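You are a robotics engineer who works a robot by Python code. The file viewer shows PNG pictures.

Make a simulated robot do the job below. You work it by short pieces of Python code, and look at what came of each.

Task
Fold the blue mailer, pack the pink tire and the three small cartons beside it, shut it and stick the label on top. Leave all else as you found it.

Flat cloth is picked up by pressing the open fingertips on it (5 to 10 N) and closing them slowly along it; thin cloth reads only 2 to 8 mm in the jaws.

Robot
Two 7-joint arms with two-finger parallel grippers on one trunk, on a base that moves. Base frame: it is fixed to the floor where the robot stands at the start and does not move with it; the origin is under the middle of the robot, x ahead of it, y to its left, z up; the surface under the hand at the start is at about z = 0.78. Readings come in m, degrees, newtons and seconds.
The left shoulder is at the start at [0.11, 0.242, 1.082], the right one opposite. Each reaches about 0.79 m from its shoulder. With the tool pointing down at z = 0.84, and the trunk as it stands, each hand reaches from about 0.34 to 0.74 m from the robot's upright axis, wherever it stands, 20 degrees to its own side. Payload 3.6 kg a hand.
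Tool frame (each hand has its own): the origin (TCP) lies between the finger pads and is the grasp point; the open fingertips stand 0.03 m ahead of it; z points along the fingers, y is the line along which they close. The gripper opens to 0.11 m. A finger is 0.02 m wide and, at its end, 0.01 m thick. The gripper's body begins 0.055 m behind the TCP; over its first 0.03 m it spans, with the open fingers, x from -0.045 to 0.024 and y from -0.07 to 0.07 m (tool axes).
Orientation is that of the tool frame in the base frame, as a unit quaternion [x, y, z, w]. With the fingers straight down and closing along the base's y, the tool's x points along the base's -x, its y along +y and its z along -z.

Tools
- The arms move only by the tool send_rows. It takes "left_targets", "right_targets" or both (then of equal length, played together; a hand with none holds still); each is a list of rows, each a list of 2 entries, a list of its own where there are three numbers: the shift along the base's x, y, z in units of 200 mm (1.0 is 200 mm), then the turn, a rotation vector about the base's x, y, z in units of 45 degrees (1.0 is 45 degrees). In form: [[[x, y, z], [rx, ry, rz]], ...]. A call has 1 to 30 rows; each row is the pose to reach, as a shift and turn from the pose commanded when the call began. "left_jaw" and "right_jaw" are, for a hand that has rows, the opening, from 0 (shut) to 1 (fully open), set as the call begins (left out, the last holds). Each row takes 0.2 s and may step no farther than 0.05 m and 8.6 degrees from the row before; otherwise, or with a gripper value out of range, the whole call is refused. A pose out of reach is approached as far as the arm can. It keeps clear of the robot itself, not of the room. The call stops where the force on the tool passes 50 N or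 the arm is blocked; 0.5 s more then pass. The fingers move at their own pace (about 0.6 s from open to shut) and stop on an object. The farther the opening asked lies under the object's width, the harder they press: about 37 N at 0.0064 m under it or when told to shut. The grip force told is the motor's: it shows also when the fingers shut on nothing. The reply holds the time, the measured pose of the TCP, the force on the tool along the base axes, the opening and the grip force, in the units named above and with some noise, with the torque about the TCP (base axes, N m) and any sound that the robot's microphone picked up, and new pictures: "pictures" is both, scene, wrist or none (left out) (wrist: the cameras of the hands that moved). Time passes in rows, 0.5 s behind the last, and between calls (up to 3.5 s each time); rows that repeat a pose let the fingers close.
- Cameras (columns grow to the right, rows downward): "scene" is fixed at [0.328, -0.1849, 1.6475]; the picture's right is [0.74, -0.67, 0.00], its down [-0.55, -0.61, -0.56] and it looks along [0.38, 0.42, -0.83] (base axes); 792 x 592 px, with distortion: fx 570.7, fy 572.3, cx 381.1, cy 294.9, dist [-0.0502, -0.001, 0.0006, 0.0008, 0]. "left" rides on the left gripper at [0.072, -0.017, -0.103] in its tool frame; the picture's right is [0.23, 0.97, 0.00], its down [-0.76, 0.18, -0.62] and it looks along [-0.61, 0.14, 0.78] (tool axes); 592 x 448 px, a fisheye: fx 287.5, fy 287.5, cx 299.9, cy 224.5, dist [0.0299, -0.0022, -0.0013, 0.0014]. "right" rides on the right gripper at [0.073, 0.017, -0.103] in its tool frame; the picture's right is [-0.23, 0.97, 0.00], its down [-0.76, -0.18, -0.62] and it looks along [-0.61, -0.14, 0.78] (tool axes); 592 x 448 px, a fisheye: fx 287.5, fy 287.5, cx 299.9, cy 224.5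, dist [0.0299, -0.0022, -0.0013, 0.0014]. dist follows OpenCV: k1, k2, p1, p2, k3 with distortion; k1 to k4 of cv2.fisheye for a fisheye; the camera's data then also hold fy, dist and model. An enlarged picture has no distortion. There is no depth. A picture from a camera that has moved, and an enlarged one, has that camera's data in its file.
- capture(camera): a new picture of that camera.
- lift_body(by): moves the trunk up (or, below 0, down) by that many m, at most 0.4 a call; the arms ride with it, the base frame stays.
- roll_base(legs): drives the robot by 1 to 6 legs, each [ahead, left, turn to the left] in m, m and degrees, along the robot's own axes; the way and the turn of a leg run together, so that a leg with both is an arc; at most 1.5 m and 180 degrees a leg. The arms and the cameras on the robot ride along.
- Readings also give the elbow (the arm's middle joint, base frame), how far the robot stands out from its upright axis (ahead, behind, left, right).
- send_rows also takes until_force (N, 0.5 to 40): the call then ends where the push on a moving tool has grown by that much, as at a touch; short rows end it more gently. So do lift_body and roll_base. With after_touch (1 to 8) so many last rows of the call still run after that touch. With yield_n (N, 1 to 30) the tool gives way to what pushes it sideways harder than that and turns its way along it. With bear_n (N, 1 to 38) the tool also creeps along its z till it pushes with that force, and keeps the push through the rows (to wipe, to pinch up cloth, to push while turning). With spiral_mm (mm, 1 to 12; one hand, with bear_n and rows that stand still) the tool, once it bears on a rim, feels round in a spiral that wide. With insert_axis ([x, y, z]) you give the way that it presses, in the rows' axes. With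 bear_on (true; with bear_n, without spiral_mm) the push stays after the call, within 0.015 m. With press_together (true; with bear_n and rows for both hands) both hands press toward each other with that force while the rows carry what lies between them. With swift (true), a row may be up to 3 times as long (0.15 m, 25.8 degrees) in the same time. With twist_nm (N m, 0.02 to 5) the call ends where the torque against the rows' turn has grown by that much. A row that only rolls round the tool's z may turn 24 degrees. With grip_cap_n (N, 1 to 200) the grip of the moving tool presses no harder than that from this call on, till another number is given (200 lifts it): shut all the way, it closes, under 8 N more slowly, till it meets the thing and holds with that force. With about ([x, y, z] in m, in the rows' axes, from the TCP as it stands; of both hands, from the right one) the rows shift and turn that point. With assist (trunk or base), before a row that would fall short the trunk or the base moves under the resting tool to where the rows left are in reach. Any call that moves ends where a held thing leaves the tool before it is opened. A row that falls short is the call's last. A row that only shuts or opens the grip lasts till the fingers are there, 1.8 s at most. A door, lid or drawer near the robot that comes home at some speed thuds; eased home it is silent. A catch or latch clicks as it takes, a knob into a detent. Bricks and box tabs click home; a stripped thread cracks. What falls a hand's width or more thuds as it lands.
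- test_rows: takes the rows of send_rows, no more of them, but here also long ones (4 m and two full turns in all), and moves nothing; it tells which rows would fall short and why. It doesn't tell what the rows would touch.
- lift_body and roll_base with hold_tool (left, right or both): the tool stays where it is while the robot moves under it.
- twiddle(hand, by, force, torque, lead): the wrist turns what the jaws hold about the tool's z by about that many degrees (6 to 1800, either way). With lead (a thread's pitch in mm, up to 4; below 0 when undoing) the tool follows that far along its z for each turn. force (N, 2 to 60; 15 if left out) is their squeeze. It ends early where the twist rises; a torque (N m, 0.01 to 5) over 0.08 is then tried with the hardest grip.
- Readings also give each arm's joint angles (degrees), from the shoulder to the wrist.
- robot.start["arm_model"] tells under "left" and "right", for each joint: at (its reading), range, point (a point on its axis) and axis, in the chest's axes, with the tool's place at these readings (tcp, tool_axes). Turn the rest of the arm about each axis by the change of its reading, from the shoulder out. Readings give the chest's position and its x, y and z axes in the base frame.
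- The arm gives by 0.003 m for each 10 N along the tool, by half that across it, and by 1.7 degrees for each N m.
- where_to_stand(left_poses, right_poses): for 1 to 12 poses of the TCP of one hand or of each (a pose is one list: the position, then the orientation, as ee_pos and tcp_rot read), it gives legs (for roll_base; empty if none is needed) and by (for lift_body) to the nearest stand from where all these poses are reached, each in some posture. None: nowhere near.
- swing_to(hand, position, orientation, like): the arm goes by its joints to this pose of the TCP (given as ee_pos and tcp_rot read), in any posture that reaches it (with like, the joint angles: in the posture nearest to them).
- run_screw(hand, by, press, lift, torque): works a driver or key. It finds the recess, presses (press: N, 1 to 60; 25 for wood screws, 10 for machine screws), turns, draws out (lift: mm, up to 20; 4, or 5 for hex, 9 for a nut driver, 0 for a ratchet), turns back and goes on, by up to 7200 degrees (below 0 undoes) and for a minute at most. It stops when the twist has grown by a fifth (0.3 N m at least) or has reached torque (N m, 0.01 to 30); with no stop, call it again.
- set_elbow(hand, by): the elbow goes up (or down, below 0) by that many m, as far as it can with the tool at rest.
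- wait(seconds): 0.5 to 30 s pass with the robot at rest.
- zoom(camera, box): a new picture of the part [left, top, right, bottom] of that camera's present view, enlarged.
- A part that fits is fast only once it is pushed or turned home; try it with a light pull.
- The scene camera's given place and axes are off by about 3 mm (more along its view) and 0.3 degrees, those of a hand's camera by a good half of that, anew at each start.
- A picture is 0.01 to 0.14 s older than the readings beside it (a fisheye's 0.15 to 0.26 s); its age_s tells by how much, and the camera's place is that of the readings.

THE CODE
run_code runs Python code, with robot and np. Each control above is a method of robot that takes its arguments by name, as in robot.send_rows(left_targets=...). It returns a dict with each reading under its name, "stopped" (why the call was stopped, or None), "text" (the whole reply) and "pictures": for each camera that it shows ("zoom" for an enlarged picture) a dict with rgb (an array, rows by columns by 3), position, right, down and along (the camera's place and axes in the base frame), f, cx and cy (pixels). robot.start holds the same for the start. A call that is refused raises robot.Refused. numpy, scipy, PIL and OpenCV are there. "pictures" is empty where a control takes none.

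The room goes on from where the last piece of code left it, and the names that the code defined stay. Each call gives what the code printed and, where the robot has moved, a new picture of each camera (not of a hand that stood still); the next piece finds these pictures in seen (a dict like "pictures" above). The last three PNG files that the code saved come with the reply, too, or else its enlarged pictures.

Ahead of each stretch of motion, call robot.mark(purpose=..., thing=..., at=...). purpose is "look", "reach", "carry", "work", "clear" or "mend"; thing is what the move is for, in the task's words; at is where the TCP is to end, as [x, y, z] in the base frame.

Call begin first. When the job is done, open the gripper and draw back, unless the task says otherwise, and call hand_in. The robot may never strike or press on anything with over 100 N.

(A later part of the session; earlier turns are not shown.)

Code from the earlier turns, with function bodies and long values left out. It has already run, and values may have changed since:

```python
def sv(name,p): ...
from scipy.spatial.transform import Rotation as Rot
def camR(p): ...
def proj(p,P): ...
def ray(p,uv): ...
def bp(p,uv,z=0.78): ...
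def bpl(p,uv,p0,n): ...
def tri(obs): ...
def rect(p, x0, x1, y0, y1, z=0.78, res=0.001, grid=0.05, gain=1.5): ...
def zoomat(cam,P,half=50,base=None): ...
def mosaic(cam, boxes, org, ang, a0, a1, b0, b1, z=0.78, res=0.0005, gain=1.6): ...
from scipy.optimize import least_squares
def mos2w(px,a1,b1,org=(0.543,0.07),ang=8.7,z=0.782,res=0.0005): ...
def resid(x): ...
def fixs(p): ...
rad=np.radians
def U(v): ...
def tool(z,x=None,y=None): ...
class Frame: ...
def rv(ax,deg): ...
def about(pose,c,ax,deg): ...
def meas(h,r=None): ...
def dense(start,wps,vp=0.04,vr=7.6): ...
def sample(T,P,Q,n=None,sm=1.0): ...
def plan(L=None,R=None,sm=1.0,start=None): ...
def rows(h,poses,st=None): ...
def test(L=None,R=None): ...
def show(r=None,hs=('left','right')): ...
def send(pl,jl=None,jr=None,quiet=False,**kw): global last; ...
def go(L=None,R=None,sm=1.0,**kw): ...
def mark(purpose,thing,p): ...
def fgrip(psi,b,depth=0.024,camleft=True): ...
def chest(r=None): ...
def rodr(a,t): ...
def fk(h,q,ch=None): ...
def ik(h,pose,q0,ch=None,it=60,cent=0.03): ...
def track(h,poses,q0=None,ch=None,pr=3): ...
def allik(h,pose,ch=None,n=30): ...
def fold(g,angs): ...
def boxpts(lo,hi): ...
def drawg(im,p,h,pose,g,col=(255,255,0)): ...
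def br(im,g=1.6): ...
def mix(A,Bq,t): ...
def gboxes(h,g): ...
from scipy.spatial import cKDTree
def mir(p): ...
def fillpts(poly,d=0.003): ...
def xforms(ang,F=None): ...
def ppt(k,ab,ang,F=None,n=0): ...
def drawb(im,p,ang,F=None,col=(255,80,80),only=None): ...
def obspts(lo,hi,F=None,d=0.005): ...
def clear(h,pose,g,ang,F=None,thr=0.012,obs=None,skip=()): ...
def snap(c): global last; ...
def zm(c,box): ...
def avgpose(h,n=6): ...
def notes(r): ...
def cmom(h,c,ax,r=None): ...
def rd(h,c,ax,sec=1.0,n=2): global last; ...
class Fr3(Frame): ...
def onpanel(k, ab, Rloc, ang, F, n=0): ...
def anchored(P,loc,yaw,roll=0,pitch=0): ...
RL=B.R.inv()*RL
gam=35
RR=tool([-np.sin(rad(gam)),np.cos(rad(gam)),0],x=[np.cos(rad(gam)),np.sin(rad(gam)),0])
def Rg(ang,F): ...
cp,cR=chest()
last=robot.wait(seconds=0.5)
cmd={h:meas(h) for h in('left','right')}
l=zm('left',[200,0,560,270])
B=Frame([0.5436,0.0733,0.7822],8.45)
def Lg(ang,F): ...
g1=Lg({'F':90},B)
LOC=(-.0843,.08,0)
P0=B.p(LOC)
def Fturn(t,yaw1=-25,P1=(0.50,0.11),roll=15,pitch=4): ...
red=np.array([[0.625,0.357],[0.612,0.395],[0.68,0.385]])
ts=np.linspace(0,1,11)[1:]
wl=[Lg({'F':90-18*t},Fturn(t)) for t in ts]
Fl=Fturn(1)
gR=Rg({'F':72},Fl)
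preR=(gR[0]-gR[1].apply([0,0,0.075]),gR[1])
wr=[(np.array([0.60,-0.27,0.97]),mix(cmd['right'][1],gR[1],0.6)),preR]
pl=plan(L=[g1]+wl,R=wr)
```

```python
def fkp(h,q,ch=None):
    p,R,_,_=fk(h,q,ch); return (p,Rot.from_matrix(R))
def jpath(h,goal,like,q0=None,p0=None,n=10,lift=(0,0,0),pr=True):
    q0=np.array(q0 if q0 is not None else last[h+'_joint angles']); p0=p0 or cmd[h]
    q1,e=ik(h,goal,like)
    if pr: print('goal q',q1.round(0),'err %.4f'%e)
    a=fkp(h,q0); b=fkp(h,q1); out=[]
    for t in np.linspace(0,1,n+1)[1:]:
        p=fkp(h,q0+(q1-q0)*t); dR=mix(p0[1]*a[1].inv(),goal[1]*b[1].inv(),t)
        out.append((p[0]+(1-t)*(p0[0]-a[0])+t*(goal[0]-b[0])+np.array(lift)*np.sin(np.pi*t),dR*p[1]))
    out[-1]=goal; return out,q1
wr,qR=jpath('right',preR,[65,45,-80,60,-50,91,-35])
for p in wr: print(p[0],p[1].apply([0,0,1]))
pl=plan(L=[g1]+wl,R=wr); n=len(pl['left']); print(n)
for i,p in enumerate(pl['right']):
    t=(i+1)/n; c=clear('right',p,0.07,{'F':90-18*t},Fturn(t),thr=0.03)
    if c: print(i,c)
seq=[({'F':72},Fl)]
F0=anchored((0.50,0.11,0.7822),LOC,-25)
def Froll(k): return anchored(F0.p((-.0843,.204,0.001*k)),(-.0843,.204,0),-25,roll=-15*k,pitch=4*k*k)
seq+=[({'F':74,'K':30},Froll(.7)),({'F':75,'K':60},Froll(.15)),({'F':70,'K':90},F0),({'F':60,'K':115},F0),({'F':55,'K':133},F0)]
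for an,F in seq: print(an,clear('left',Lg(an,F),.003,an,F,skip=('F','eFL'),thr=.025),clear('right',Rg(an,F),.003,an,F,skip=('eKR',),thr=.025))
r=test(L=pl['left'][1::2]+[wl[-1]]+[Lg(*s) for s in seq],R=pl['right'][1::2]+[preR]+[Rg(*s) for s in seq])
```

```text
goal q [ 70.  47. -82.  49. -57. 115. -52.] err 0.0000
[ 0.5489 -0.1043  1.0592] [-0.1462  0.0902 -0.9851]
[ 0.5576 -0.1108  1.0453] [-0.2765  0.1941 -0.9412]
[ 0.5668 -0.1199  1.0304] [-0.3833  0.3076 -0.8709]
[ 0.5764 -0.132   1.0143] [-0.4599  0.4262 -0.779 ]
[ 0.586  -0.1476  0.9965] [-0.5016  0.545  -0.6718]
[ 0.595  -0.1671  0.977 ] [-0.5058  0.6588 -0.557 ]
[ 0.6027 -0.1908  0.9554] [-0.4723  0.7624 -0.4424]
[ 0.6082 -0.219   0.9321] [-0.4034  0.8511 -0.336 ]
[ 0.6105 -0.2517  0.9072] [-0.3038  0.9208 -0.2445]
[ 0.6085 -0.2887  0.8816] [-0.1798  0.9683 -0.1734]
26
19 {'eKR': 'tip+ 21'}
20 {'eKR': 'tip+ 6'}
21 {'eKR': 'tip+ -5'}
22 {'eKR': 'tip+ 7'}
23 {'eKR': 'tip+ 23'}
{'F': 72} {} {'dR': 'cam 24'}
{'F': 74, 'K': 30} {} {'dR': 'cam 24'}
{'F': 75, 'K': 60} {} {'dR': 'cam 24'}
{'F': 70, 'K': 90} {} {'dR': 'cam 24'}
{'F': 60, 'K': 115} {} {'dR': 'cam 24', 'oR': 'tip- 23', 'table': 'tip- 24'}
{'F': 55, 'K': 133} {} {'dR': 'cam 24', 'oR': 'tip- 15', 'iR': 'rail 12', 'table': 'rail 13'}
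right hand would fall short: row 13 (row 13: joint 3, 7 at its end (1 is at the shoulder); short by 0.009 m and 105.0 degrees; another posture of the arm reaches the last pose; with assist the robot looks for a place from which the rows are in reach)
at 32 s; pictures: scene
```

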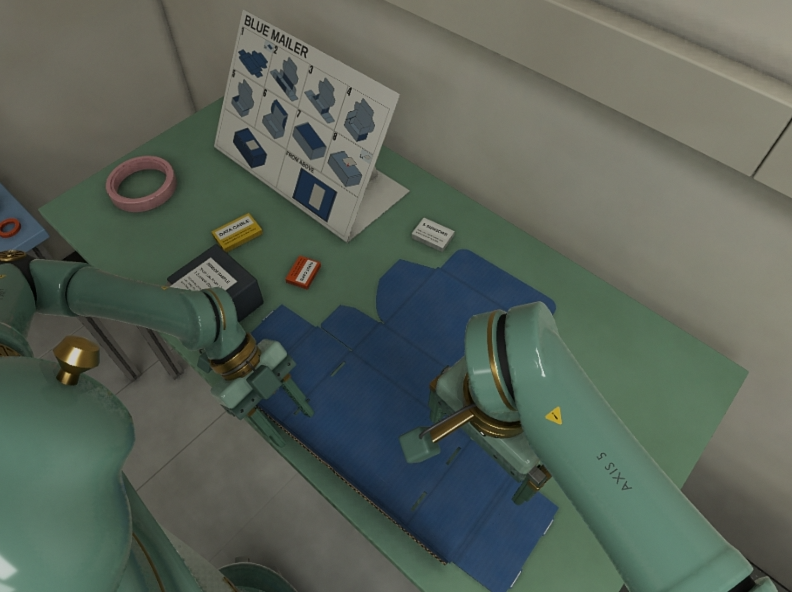

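```python
def rows(h,poses,st=None):
    p0,R0=st or cmd[h]; out=[]; prev=np.zeros(3)
    for p in poses:
        v=(p[1]*R0.inv()).as_rotvec(); n=np.linalg.norm(v)
        if n>1e-6:
            c=[v,v*(1-2*np.pi/n)]; v=min(c,key=lambda u:np.linalg.norm(u-prev))
        prev=v; out.append([((p[0]-p0)/0.2).tolist(),(v/rad(45)).tolist()])
    return out
preR=(gR[0]-gR[1].apply([0,0,0.08]),gR[1])
wr,qR=jpath('right',preR,[65,45,-80,60,-50,91,-35],lift=(0,-0.075,0.0))
pl=plan(L=[g1]+wl,R=wr); n=len(pl['left']); print(n)
for i,p in enumerate(pl['right']):
    t=(i+1)/n; c=clear('right',p,0.07,{'F':90-18*t},Fturn(t),thr=0.03)
    if c: print(i,c)
r=test(L=pl['left'][1::2]+[wl[-1]]+[Lg(*s) for s in seq],R=pl['right'][1::2]+[preR]+[Rg(*s) for s in seq])
```

```text
goal q [ 70.  47. -83.  47. -58. 117. -53.] err 0.0000
26
20 {'eKR': 'tip+ 28'}
21 {'eKR': 'tip+ 28'}
every row is in reach
at 32 s; pictures: scene
```

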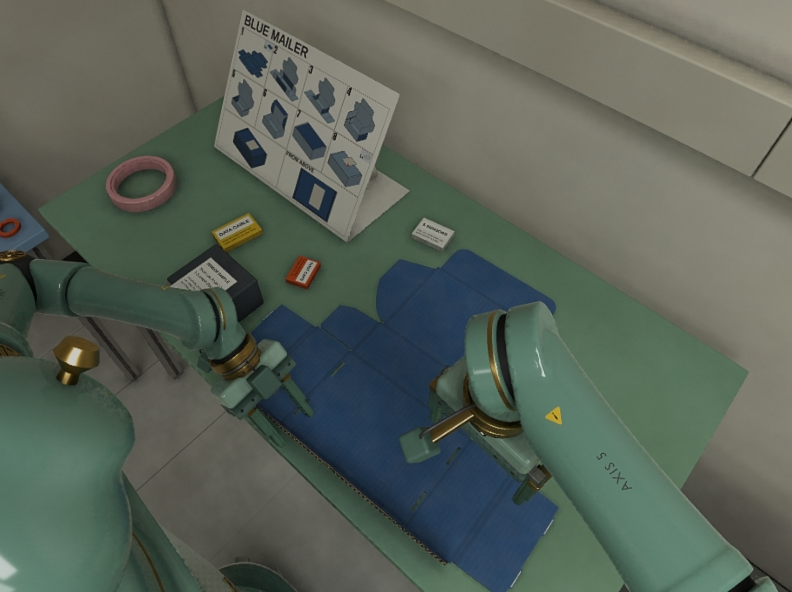

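```python
mark('reach','blue mailer, front wall',g1)
r=send({'left':[g1,g1]},jl=0.026)
r=send({'left':[g1]},jl=0.0)
pl=plan(L=wl,R=wr)
mark('work','blue mailer',wl[-1])
r=send(pl,jr=0.07)
p=snap('scene'); q=snap('right'); l=snap('left'); an={'F':72}
sv('a',np.hstack([drawb(br(p['rgb']),p,an,Fl)[144:592,150:742],drawb(br(q['rgb'],1),q,an,Fl),drawb(br(l['rgb'],1.3),l,an,Fl)]))
```

```text
left tcp [0.4465 0.1525 0.8516] tipB [-0.0844  0.0733  0.0464] F_B [-0.4  0.5  0.3] M_B [ 0.    0.01 -0.01] gap 0.0261 err mm [-0.3  1.3  0.4] deg 0.2 q [28.2, 60.7, -44.2, 132.8, 90.6, -66.9, -10.4]
left tcp [0.4469 0.1524 0.8521] tipB [-0.084   0.0732  0.0469] F_B [-0.5 -0.7  0.6] M_B [-0.02  0.01 -0.03] gap 0.0027 err mm [0.1 1.2 0.9] deg 0.2 q [28.3, 60.7, -44.2, 132.8, 90.7, -67.0, -10.5]
left tcp [0.497  0.147  0.8756] tipB [-0.0442  0.0564  0.0768] F_B [ 0.2  0.1 -0.2] M_B [ 0.22 -0.13  0.09] gap 0.0027 err mm [-1.6  0.5 -1.4] deg 0.3 q [37.3, 50.9, -41.3, 109.4, 130.4, -82.1, -62.2]
right tcp [ 0.6088 -0.2926  0.8841] tipB [ 0.0098 -0.342   0.0967] F_B [ 0.7 -0.2 -0.2] M_B [-0.02  0.01  0.02] gap 0.0701 err mm [-0.6  1.   1.6] deg 0.4 q [79.1, 46.9, -104.0, 48.0, -42.1, 114.3, -58.3]
at 39 s; pictures: scene, right, left, a.png
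```

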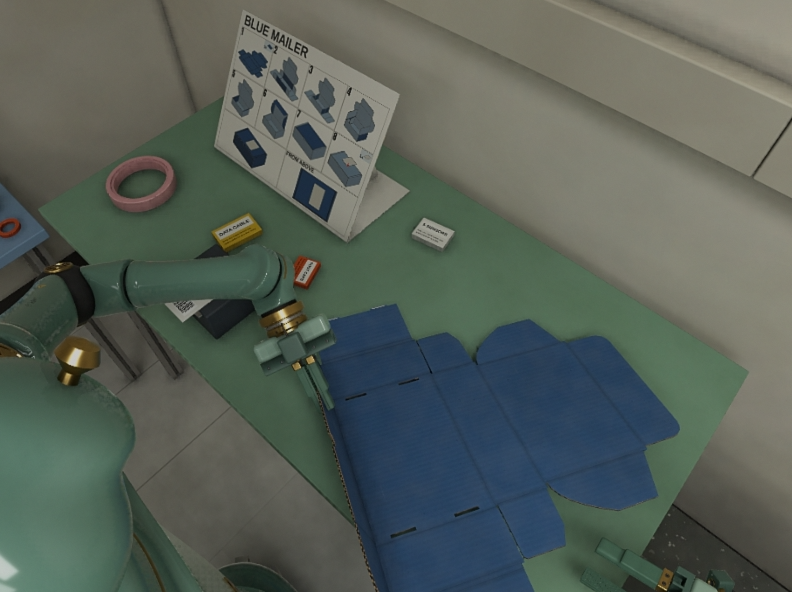

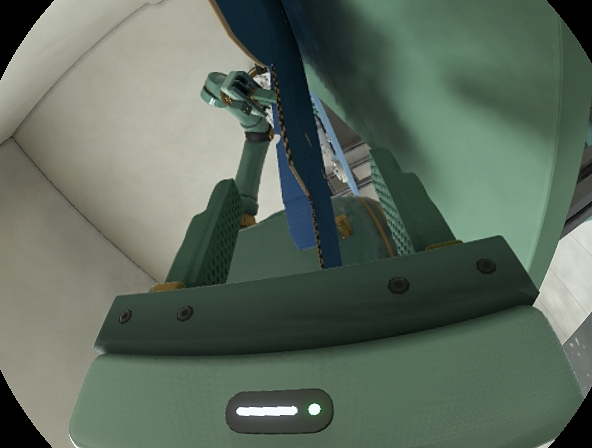

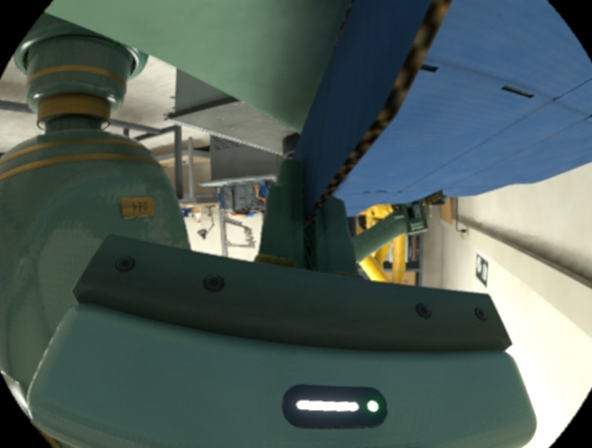

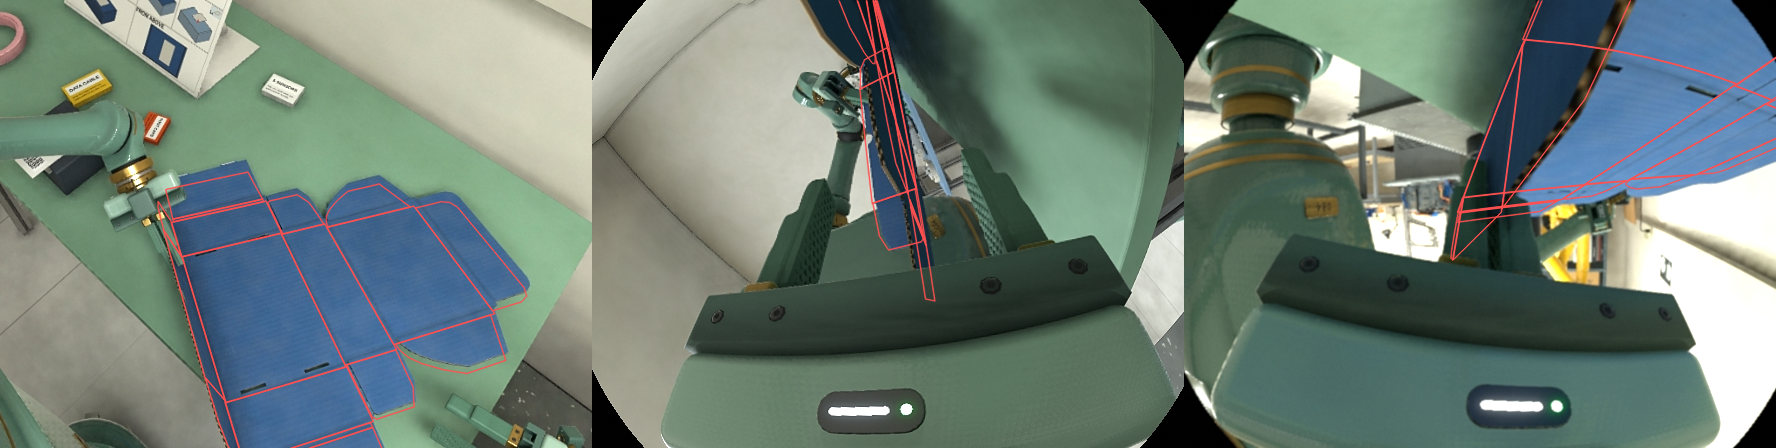

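```python
zA=zm('scene',[380,440,620,592]); zB=zm('right',[200,20,400,280]); zC=zm('scene',[320,300,520,450])
sv('a',br(zA['rgb'],1.8)); sv('b',br(zB['rgb'],1.3)); sv('c',br(zC['rgb'],1.8))
```

```text
at 39 s; pictures: a.png, b.png, c.png
```

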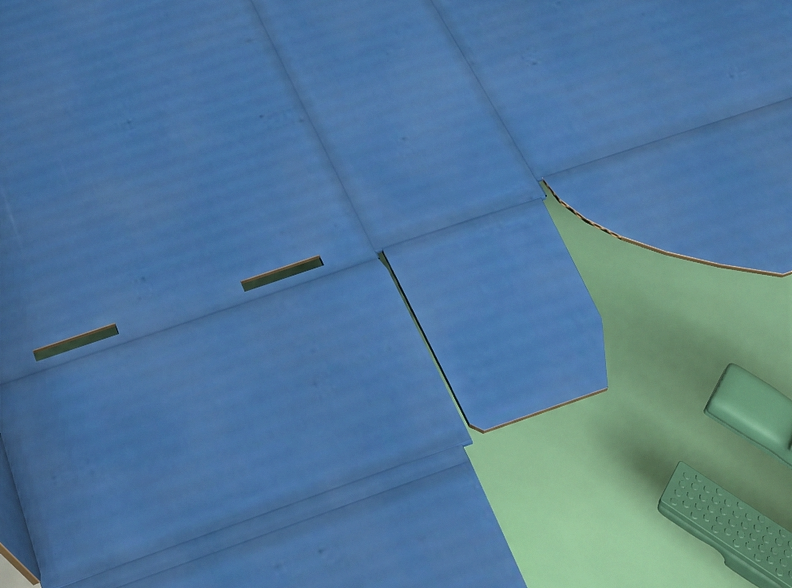

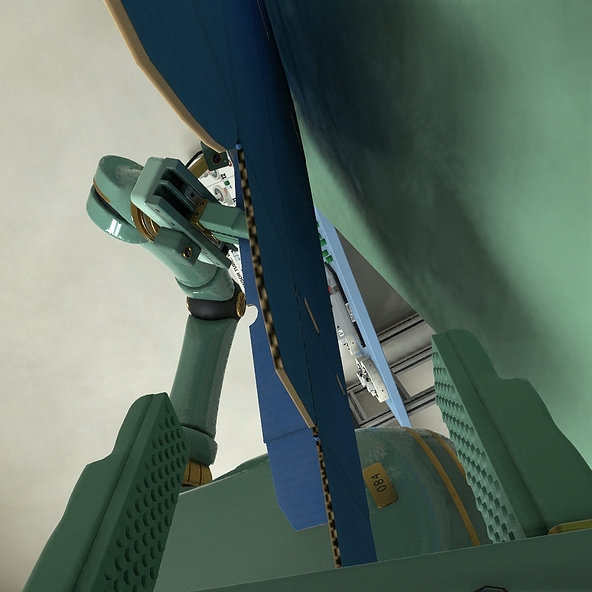

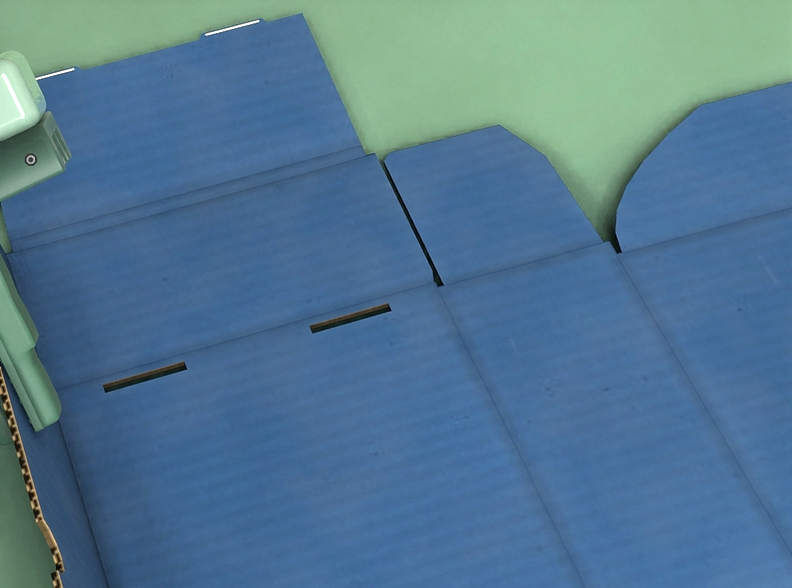

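```python
def fit(obs,F,ang,free,dof=(0,1,2,3,4,5),prior=None,pr=True):
    # obs: (picture, panel, (a,b[,n]), pixel[, sigma m])
    def unp(x):
        d=np.zeros(6); d[list(dof)]=x[:len(dof)]
        G=Fr3(F.o+d[:3],Rot.from_rotvec(d[3:])*F.R); an=dict(ang); an.update(zip(free,x[len(dof):])); return G,an
    def res(x):
        G,an=unp(x); T=xforms(an,G); r=[]
        for o in obs:
            p,k,ab,px=o[:4]; s=o[4] if len(o)>4 else 0.001
            P=T[k][0]@np.array([ab[0],ab[1],ab[2] if len(ab)>2 else 0])+T[k][1]
            r+=list(np.cross(P-p['position'],ray(p,px))/s)
        if prior: r+=list(prior(G,an))
        r+=list((x[len(dof):]-[ang.get(k,0) for k in free])/60)
        return np.array(r)
    so=least_squares(res,np.r_[np.zeros(len(dof)),[ang.get(k,0) for k in free]],x_scale='jac'); G,an=unp(so.x)
    if pr: print('o',G.o,'ypr',G.R.as_euler('ZXY',degrees=True).round(1),{k:round(float(v),1) for k,v in an.items()},'res',np.linalg.norm(so.fun[:3*len(obs)].reshape(-1,3),axis=1).round(1))
    return G,an
t_=0.00135
ob=[(zA,'base',(-.0443,-.1193,t_),(76,342)),(zA,'base',(.0443,-.1193,t_),(282,273.5)),(zA,'eKR',(.1605,-.123,t_),(545,198)),(zA,'eKR',(.156,-.178,t_),(602,317)),(zA,'eKR',(.1435,-.2025,t_),(607,387)),(zA,'eKR',(.0905,-.2025,t_),(484,430)),(zA,'oR',(.0852,-.2038,t_),(472,443)),
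(zC,'base',(-.0443,.1193,t_),(145,377)),(zC,'base',(.0443,.1193,t_),(350.5,318)),(zC,'K',(.162,.123,t_),(610,241)),
(zB,'eKR',(.1605,-.123),(241,150)),(zB,'eKR',(.156,-.178),(264,305)),(zB,'eKR',(.1435,-.2025),(280,371)),(zB,'eKR',(.0905,-.2025),(312,427)),(zB,'eFR',(-.1435,-.2025),(295,529)),(zB,'eFR',(-.1605,-.123),(264,442))]
Lm=meas('left')
def priorL(G,an):
    p=Lg(an,G); return np.r_[(p[0]-Lm[0])/0.0015,(p[1]*Lm[1].inv()).as_rotvec()/rad(1)]
G,an=fit(ob,Fl,{'F':72},['F','K','eKR','oR','eFR'],prior=priorL)
print(Fl.o,Fl.R.as_euler('ZXY',degrees=True)); print(priorL(G,an))
gR2=Rg(an,G); print(gR2[0],gR[0],np.degrees((gR2[1]*gR[1].inv()).as_rotvec()))
print('slip',(Lg(an,G)[1].inv()*Lm[1]).as_rotvec(degrees=True))
```

```text
o [0.5447 0.0076 0.8335] ypr [-25.  -14.4   0.2] {'F': 75.1, 'K': -1.9, 'eKR': 0.2, 'oR': 0.5, 'eFR': -0.6} res [0.8 1.1 1.9 3.1 2.2 2.2 0.7 0.7 0.3 0.3 2.4 6.2 1.3 1.7 0.3 0.9]
[0.5447 0.0069 0.8303] [-25. -15.   4.]
[-0.1068 -0.7779  0.0719  0.2099 -0.8086  0.4557]
[ 0.5961 -0.2142  0.8774] [ 0.595  -0.2161  0.8686] [-0.3999 -1.7938  0.4964]
slip [ 0.6527 -0.5857 -0.3694]
at 39 s; pictures: none, as the robot has not moved
```

```python
for Fa in (75,65,58):
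    a2={'F':Fa,'K':131,'lid':12,'tuck':3}; print(Fa,clear('left',Lg(a2,F0),.003,a2,F0,skip=('F','eFL'),thr=.04))
print([clear('right',(cmd['right'][0]*(1-t)+gR2[0]*t,gR2[1]),.05,an,G,thr=.015) for t in(0.3,0.6,1)])
mark('reach','blue mailer, back ear',gR2)
r=go(R=[(gR2[0],gR2[1],0.7)],jr=0.04)
r=send({'right':[gR2]},jr=0.0)
show()
```

```text
75 {'base': 'tip- 40', 'lid': 'rail -4', 'tuck': 'motor -2', 'dL': 'body -15', 'table': 'tip- 37'}
65 {'base': 'tip- 40', 'lid': 'rail 5', 'tuck': 'body 12', 'dL': 'rail 3', 'table': 'tip- 32'}
58 {'base': 'tip- 40', 'lid': 'rail 17', 'tuck': 'rail 18', 'dL': 'rail 19', 'table': 'tip- 29'}
[{}, {}, {}]
right tcp [ 0.5971 -0.2131  0.8789] tipB [ 0.0097 -0.2617  0.0912] F_B [-1.   0.1 -0.6] M_B [-0.01 -0.04  0.02] gap 0.0399 err mm [1.  1.1 1.5] deg 0.2 q [77.8, 47.9, -100.2, 65.9, -35.0, 91.2, -46.0]
right tcp [ 0.5975 -0.2128  0.8769] tipB [ 0.0101 -0.2614  0.0892] F_B [ 0.2 -0.6  0. ] M_B [-0.06 -0.08  0.04] gap 0.0023 err mm [ 1.4  1.4 -0.5] deg 0.2 q [77.8, 48.0, -100.2, 66.1, -35.0, 91.2, -46.0]
left tcp [0.4986 0.147  0.8766] tipB [-0.0425  0.056   0.0779] F_B [ 0.1 -0.2 -0.9] M_B [ 0.23 -0.14  0.04] gap 0.0027 err mm [ 0.   0.5 -0.4] deg 0.2 q [37.5, 50.8, -41.3, 109.2, 130.5, -82.3, -62.1]
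right tcp [ 0.5975 -0.2128  0.8769] tipB [ 0.0101 -0.2614  0.0892] F_B [ 0.2 -0.6  0. ] M_B [-0.06 -0.08  0.04] gap 0.0023 err mm [ 1.4  1.4 -0.5] deg 0.2 q [77.8, 48.0, -100.2, 66.1, -35.0, 91.2, -46.0]
at 41 s; pictures: scene, right
```

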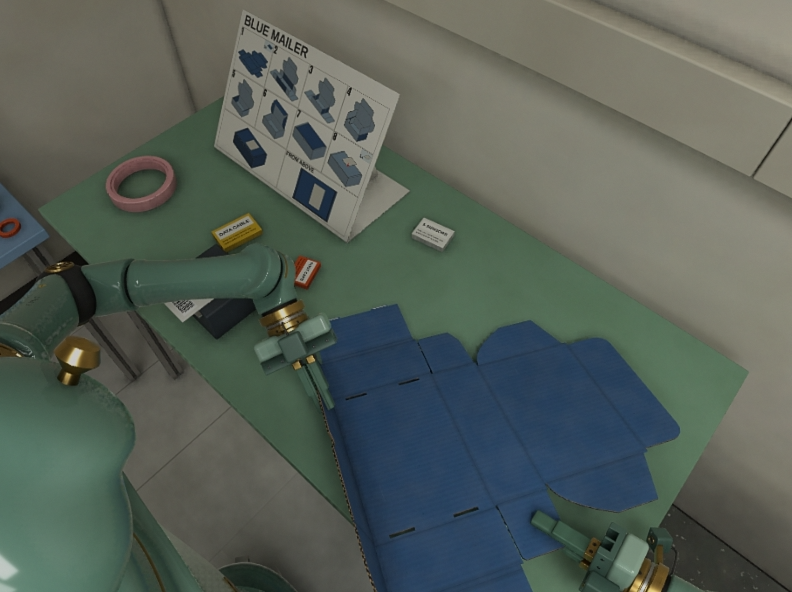

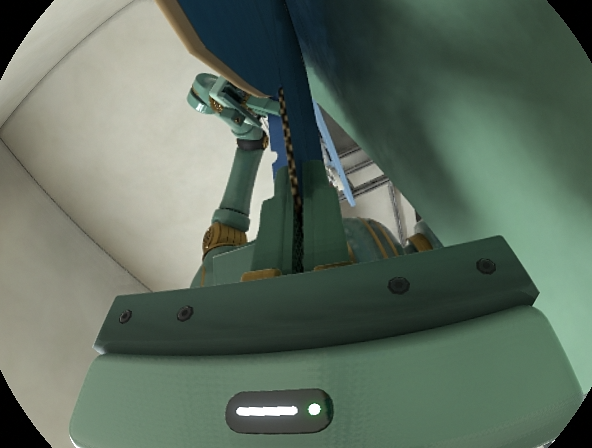

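```python
cmd['right']=(cmd['right'][0]+[.0012,.0012,.0003],cmd['right'][1]); cmd['left']=(cmd['left'][0]+[-.0002,.0007,0],cmd['left'][1])
an0={'F':an['F'],'K':an['K']}
def rel(a,b): return (a[1].inv().apply(b[0]-a[0]),a[1].inv()*b[1])
def comp(a,d): return (a[0]+a[1].apply(d[0]),a[1]*d[1])
dL=rel(Lg(an0,G),cmd['left']); dR=rel(Rg(an0,G),cmd['right']); print(dL[0],dL[1].as_rotvec(degrees=True),dR[0],dR[1].as_rotvec(degrees=True))
def sst(x): x=min(1,max(0,x)); return x*x*(3-2*x)
piv=(-.0843,.204,0); PG=G.p(piv); F0=anchored([PG[0],PG[1],0.7822],piv,-25); print(PG,F0.o)
def state(K):
    k=sst((K-5)/70); R=mix(G.R,F0.R,k); P=PG*(1-k)+F0.p(piv)*k
    return {'F':an0['F']+(58-an0['F'])*sst((K-90)/40),'K':K},Fr3(P-R.apply(piv),R)
def ease(a,b,step):
    n=int(np.ceil(abs(b-a)/step))+1; u=np.r_[0.5,np.ones(n-2),0.5]; return a+(b-a)*np.cumsum(u)/u.sum()
def damp(d,k): return (d[0]*np.array([1,k,1]),mix(Rot.identity(),d[1],k))
Ks=ease(an0['K'],130,5.5); st=[state(K) for K in Ks]
PL=[comp(Lg(*s),damp(dL,max(0,1-i/5))) for i,s in enumerate(st)]; PR=[comp(Rg(*s),damp(dR,max(0,1-i/5))) for i,s in enumerate(st)]
print(len(Ks),[ (round(s[0]['K']),clear('right',p,.003,*s,skip=('eKR',),thr=.012)) for s,p in list(zip(st,PR))[::3]])
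test(L=PL,R=PR)
mark('work','blue mailer, back wall',PR[-1])
r=send({'left':PL,'right':PR}); B=F0; show()
rd('right',B.p([.0843,0,0]),B.R.apply([0,1,0]),0.5,1)
p=snap('scene'); q=snap('right'); l=snap('left'); an=st[-1][0]
sv('a',np.hstack([drawb(br(p['rgb']),p,an)[144:592,150:742],drawb(br(q['rgb'],1),q,an),drawb(br(l['rgb'],1.3),l,an)]))
```

```text
[ 0.0002  0.0013 -0.0021] [ 0.4636 -0.5575 -0.5553] [ 0.0013 -0.0009  0.0009] [-0.1446 -0.      0.1012]
[0.5518 0.2223 0.783 ] [0.542  0.0018 0.7822]
25 [(1, {}), (17, {}), (34, {}), (50, {}), (67, {}), (83, {}), (100, {}), (116, {}), (130, {})]
every row is in reach
left tcp [0.4718 0.1343 0.8432] tipB [-0.0626  0.0481  0.0415] F_B [-0.6 -1.  -1.1] M_B [ 0.11  0.   -0.09] gap 0.0027 err mm [ 0.8 -3.   1.3] deg 0.2 q [23.0, 53.6, -37.8, 124.3, 97.9, -63.6, -69.9]
right tcp [ 0.5082 -0.1859  0.8265] tipB [-0.0505 -0.2367  0.0309] F_B [0.5 0.5 0.9] M_B [ 0.04  0.13 -0.06] gap 0.0023 err mm [ 0.1 -1.5  1. ] deg 0.6 q [90.9, 61.8, -138.6, 127.6, -39.2, -44.3, -95.1]
left tcp [0.4718 0.1343 0.8432] tipB [-0.1075  0.0711  0.0415] F_B [ 0.1 -1.2 -1.1] M_B [ 0.09  0.06 -0.09] gap 0.0027 err mm [ 0.8 -3.   1.3] deg 0.2 q [23.0, 53.6, -37.8, 124.3, 97.9, -63.6, -69.9]
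right tcp [ 0.5082 -0.1859  0.8265] tipB [ 0.0596 -0.1598  0.0309] F_B [0.1 0.7 0.9] M_B [-0.04  0.13 -0.06] gap 0.0023 err mm [ 0.1 -1.5  1. ] deg 0.6 q [90.9, 61.8, -138.6, 127.6, -39.2, -44.3, -95.1]
F [-0.39  1.02  0.58] M [-0.063  0.136 -0.04 ] crease M 0.139
at 47 s; pictures: scene, right, left, a.png
```

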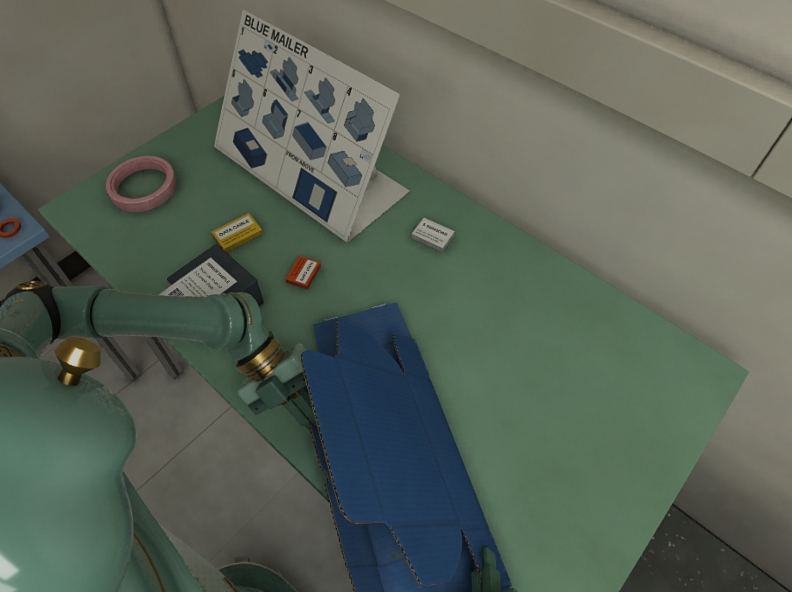

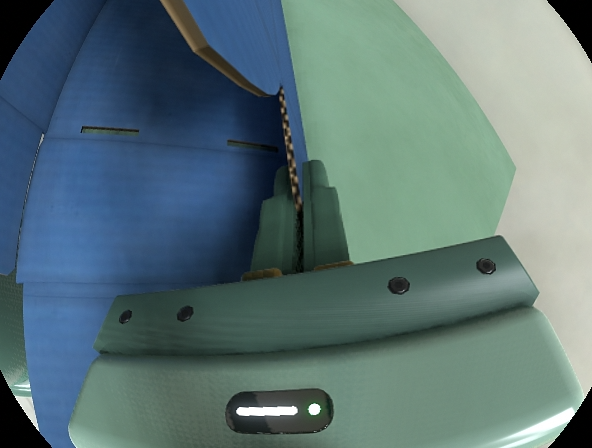

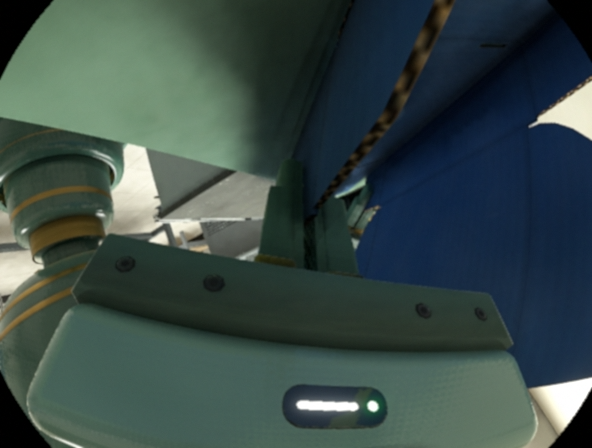

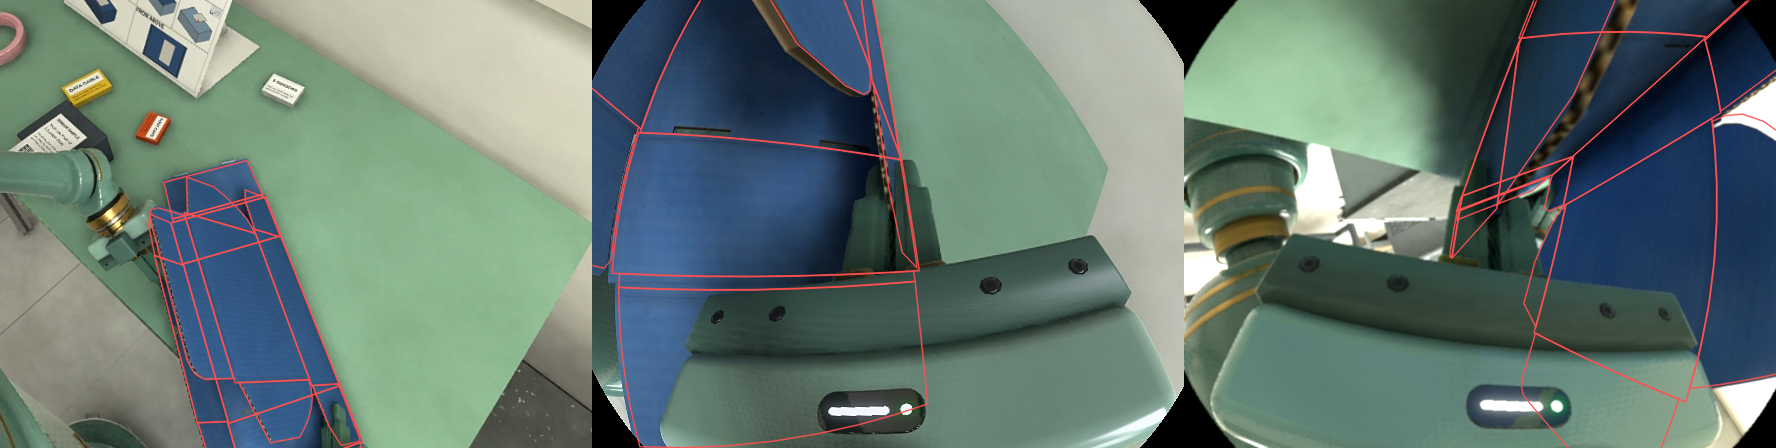

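```python
def S(F,K,e=0): return ({'F':F,'K':K,'eKR':e},B)
def LR(sts): return [comp(Lg(*s),damp(dL,0)) for s in sts],[comp(Rg(*s),damp(dR,0)) for s in sts]
sts=[S(58,137),S(65,110),S(75,84)]+[S(75,84,e) for e in (20,40,60,80,100,115,130,140)]
PL,PR=LR(sts)
for s,pl_,pr_ in zip(sts,PL,PR): print(s[0],clear('right',pr_,.003,*s,skip=('eKR',),thr=.02),clear('left',pl_,.003,*s,skip=('F','eFL'),thr=.02))
r=test(L=PL,R=PR)
D=sample(*dense(cmd['right'],PR)); track('right',D,pr=3)
def gpts(h,pose,g): return pose[0]+pose[1].apply(np.vstack([obspts(lo,hi,d=0.008) for lo,hi in gboxes(h,g)]))
print([round(cKDTree(gpts('left',a,.003)).query(gpts('right',b,.003))[0].min(),3) for a,b in zip(PL,PR)])
```

```text
{'F': 58, 'K': 137, 'eKR': 0} {'oR': 'tip- 13', 'iR': 'rail 6', 'table': 'rail 8'} {}
{'F': 65, 'K': 110, 'eKR': 0} {} {}
{'F': 75, 'K': 84, 'eKR': 0} {} {}
{'F': 75, 'K': 84, 'eKR': 20} {} {}
{'F': 75, 'K': 84, 'eKR': 40} {} {}
{'F': 75, 'K': 84, 'eKR': 60} {} {}
{'F': 75, 'K': 84, 'eKR': 80} {} {}
{'F': 75, 'K': 84, 'eKR': 100} {} {}
{'F': 75, 'K': 84, 'eKR': 115} {} {}
{'F': 75, 'K': 84, 'eKR': 130} {'K': 'tip- 15'} {}
{'F': 75, 'K': 84, 'eKR': 140} {'K': 'tip- 10', 'lid': 'rail 17'} {}
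every row is in reach
0 [  85.   62. -134.  127.  -40.  -47.  -99.] err 0.000 elb [ 0.33 -0.51  1.09] wr [ 0.37 -0.29  0.9 ]
3 [  86.   67. -126.  126.  -33.  -25. -102.] err 0.000 elb [ 0.31 -0.52  1.1 ] wr [ 0.41 -0.31  0.93]
6 [  94.   67. -126.  118.  -24.    1. -100.] err 0.000 elb [ 0.32 -0.52  1.12] wr [ 0.46 -0.33  0.95]
9 [  98.   65. -131.  119.  -19.   -3.  -85.] err 0.000 elb [ 0.33 -0.52  1.13] wr [ 0.46 -0.33  0.95]
12 [  90.   63. -125.  133.    3.  -44.  -75.] err 0.000 elb [ 0.34 -0.51  1.11] wr [ 0.4  -0.27  0.96]
15 [  73.   52. -109.  137.   23.  -89.  -55.] err 0.000 elb [ 0.37 -0.47  1.05] wr [ 0.37 -0.19  0.97]
18 [  58.   35.  -91.  132.   47. -133.  -32.] err 0.000 elb [ 0.38 -0.4   0.97] wr [ 0.37 -0.11  0.97]
21 [  29.   11.  -59.  118.   40. -160.  -33.] err 0.000 elb [ 0.3  -0.28  0.86] wr [ 0.41 -0.03  0.97]
24 [  24.  -11.  -43.   99.   16. -160.  -37.] err 0.000 elb [ 0.27 -0.16  0.86] wr [0.46 0.03 0.97]
27 [  29.  -22.  -31.   82.    9. -163.  -24.] err 0.008 elb [ 0.29 -0.11  0.89] wr [0.52 0.05 0.96]
[np.float64(0.264), np.float64(0.268), np.float64(0.274), np.float64(0.264), np.float64(0.246), np.float64(0.208), np.float64(0.166), np.float64(0.127), np.float64(0.08), np.float64(0.033), np.float64(0.032)]
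at 47 s; pictures: scene
```

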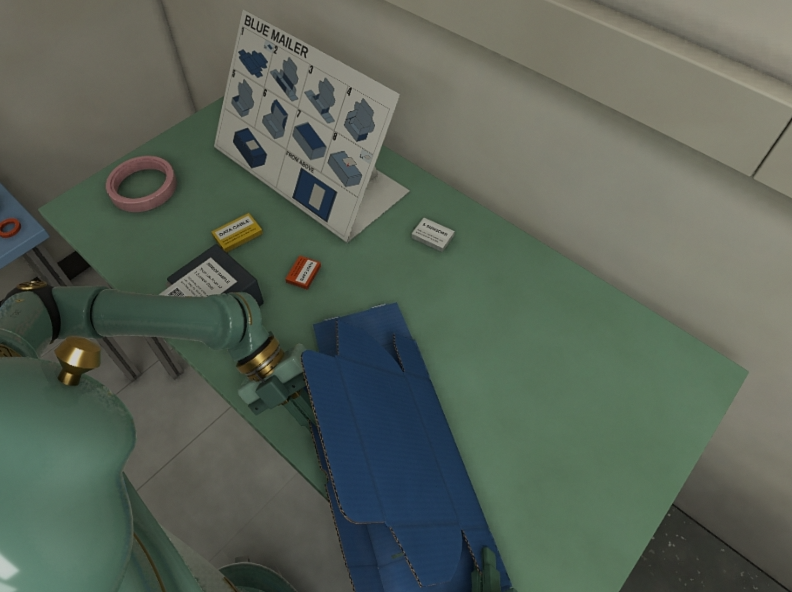

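```python
sts=[S(58,133),S(58,136),S(58,137),S(58,137)]+[S(58+(80-58)*sst((137-K)/50),K) for K in ease(137,84,6.5)]+[S(80,84,e) for e in ease(0,70,7)]
PL,PR=LR(sts); print(len(sts)); test(L=PL,R=PR)
mark('work','blue mailer, back wall and ear',PR[-1])
r=send({'left':PL,'right':PR})
def trio(an,F=None,name='a',crop=(144,592,150,742)):
    p=snap('scene'); q=snap('right'); l=snap('left')
    sv(name,np.hstack([drawb(br(p['rgb']),p,an,F)[crop[0]:crop[1],crop[2]:crop[3]],drawb(br(q['rgb'],1.2),q,an,F),drawb(br(l['rgb'],1.3),l,an,F)]))
trio(sts[-1][0])
```

```text
25
every row is in reach
left tcp [0.4913 0.1242 0.8504] tipB [-0.0936  0.0702  0.0456] F_B [-0.2  0.8  0.2] M_B [-0.06 -0.03 -0.17] gap 0.0027 err mm [-2.4 -2.5 -1.2] deg 0.2 q [43.8, 47.5, -50.0, 114.0, 113.4, -85.6, -45.7]
right tcp [ 0.511  -0.1444  0.845 ] tipB [ 0.0548 -0.1372  0.0432] F_B [-0.   0.3  2. ] M_B [ 0.04 -0.03  0.02] gap 0.0023 err mm [-1.2 -1.7  0.7] deg 0.3 q [67.9, 40.3, -102.5, 135.2, 41.2, -119.0, -35.3]
at 53 s; pictures: scene, right, left, a.png
```

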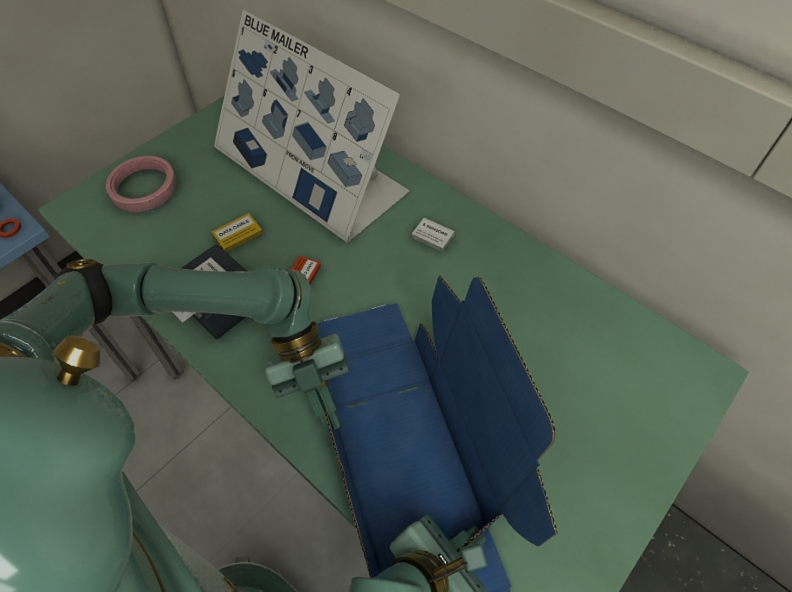

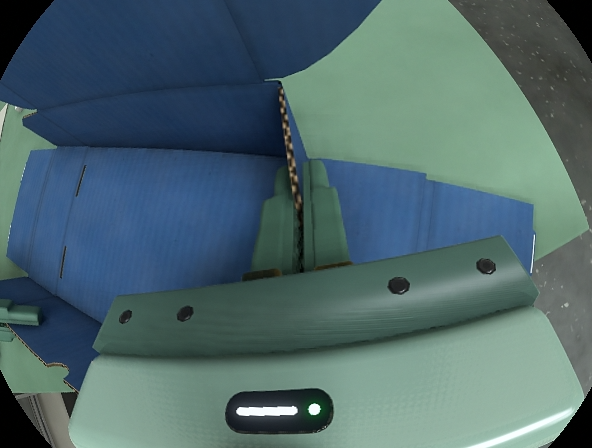

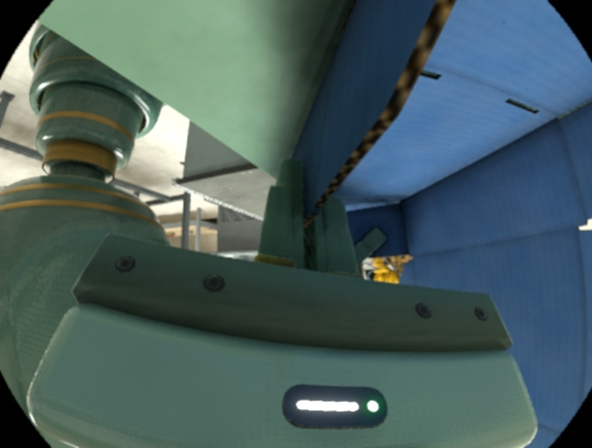

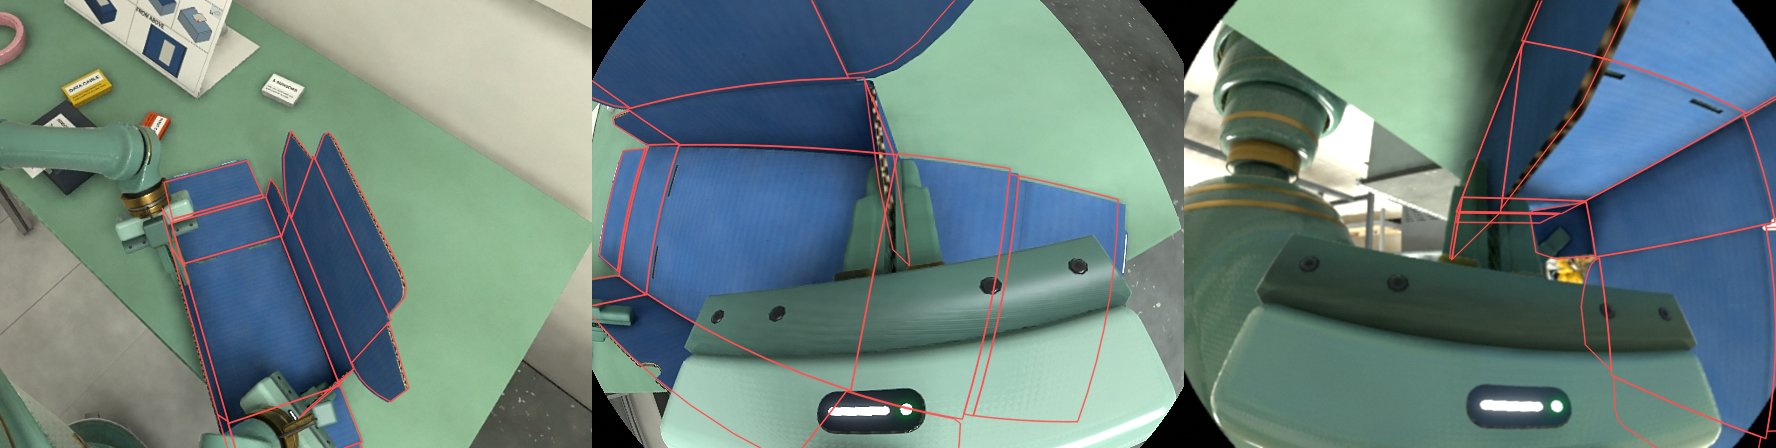

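```python
last=robot.wait(seconds=0.5); show()
off=(meas('left')[0]-cmd['left'][0]); offR=meas('right')[0]-cmd['right'][0]
B=Fr3(B.o+[(off[0]+offR[0])/2,(off[1]+offR[1])/2,0],B.R); cmd={h:(meas(h)[0],cmd[h][1]) for h in cmd}
def ori(pitch,yaw,roll=0,cam=1,F=None):
    # fingers 'pitch' below level, heading 'yaw' from the box's a axis; camera on the upper side (cam=1) or lower (-1)
    p,y=rad(pitch),rad(yaw); z=np.array([np.cos(p)*np.cos(y),np.cos(p)*np.sin(y),-np.sin(p)]); x=cam*np.array([np.sin(p)*np.cos(y),np.sin(p)*np.sin(y),np.cos(p)])
    return (F or B).R*tool(z,x=x)*rv([0,0,1],roll)
def touch(k,ab,ang,Rw,g,fing,F=None,side=-1,gap=0.0):
    # pose in which fingertip 'fing' (+1,-1, 0 both) touches the outer (side=-1) or inner face of panel k at flat coords ab
    R,t=xforms(ang,F)[k]; P=R@np.array([ab[0],ab[1],0])+t; n=side*R[:,2]
    c=np.array([0,fing*(g/2+0.005),0.03]); hy=0.005 if fing else g/2+0.01
    V=Rw.apply([[x,y,0] for x in(-.009,.009) for y in(-hy,hy)]); s=(-V@n).max()
    return (P+n*(s+0.00135+gap)-Rw.apply(c),Rw)
print(B.R.inv().apply(cmd['right'][1].apply([0,0,1])),B.R.inv().apply(cmd['right'][1].apply([0,1,0])))
gj=0.06
ws=[(80,78,(0.118,-0.168),ori(44,24)),(100,75,(0.112,-0.176),ori(49,28)),(120,73,(0.11,-0.18),ori(53,31)),(138,72,(0.11,-0.181),ori(55,33))]
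W=[]
for e,K,ab,Rw in ws:
    a2={'F':80,'K':K,'eKR':e}; p=touch('eKR',ab,a2,Rw,gj,1); W.append((p[0],p[1],0.45)); print(e,B.inv(p[0]+p[1].apply([0,gj/2+.005,.03])),clear('right',p,gj,a2,thr=.02))
r=test(R=W)
```

```text
left tcp [0.4913 0.1242 0.8504] tipB [-0.0936  0.0702  0.0456] F_B [-0.9  0.1  0.8] M_B [-0.05 -0.06 -0.2 ] gap 0.0027 err mm [-2.4 -2.5 -1.2] deg 0.2 q [43.8, 47.5, -50.0, 114.1, 113.4, -85.6, -45.7]
right tcp [ 0.511  -0.1444  0.8449] tipB [ 0.0548 -0.1372  0.0431] F_B [ 0.6 -0.2  1.5] M_B [ 0.02 -0.05  0.01] gap 0.0023 err mm [-1.2 -1.7  0.6] deg 0.3 q [67.9, 40.3, -102.5, 135.3, 41.1, -118.9, -35.3]
[ 0.7056  0.2802 -0.6509] [ 0.3401 -0.9397 -0.0358]
80 [ 0.0493 -0.1387  0.0419] {'eKR': 'tip+ 1'}
100 [ 0.0395 -0.1228  0.0407] {'eKR': 'tip+ 1'}
120 [ 0.0402 -0.1025  0.0404] {'eKR': 'tip+ 1'}
138 [ 0.0496 -0.0853  0.0383] {'eKR': 'tip+ 1'}
every row is in reach
at 53 s; pictures: scene
```

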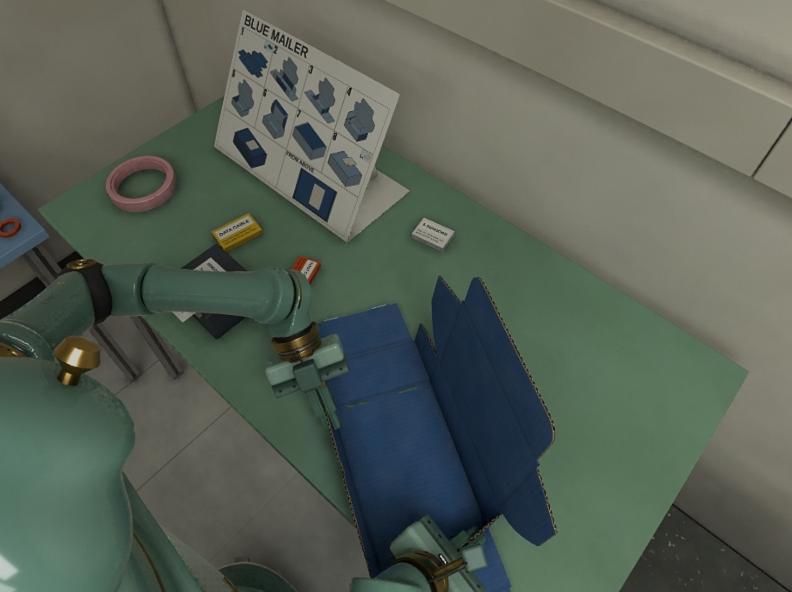

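```python
mark('work','blue mailer, back ear',W[-1])
r=go(R=W,jr=gj)
trio({'F':80,'K':72,'eKR':138})
```

```text
right tcp [ 0.5275 -0.0652  0.8471] tipB [ 0.0302 -0.055   0.0402] F_B [-0.2 -0.8  0.4] M_B [-0.04 -0.01 -0.05] gap 0.06 err mm [0.3 1.1 2. ] deg 0.4 q [75.1, 29.0, -97.1, 125.4, 60.4, -106.9, -54.2]
at 55 s; pictures: scene, right, a.png
```

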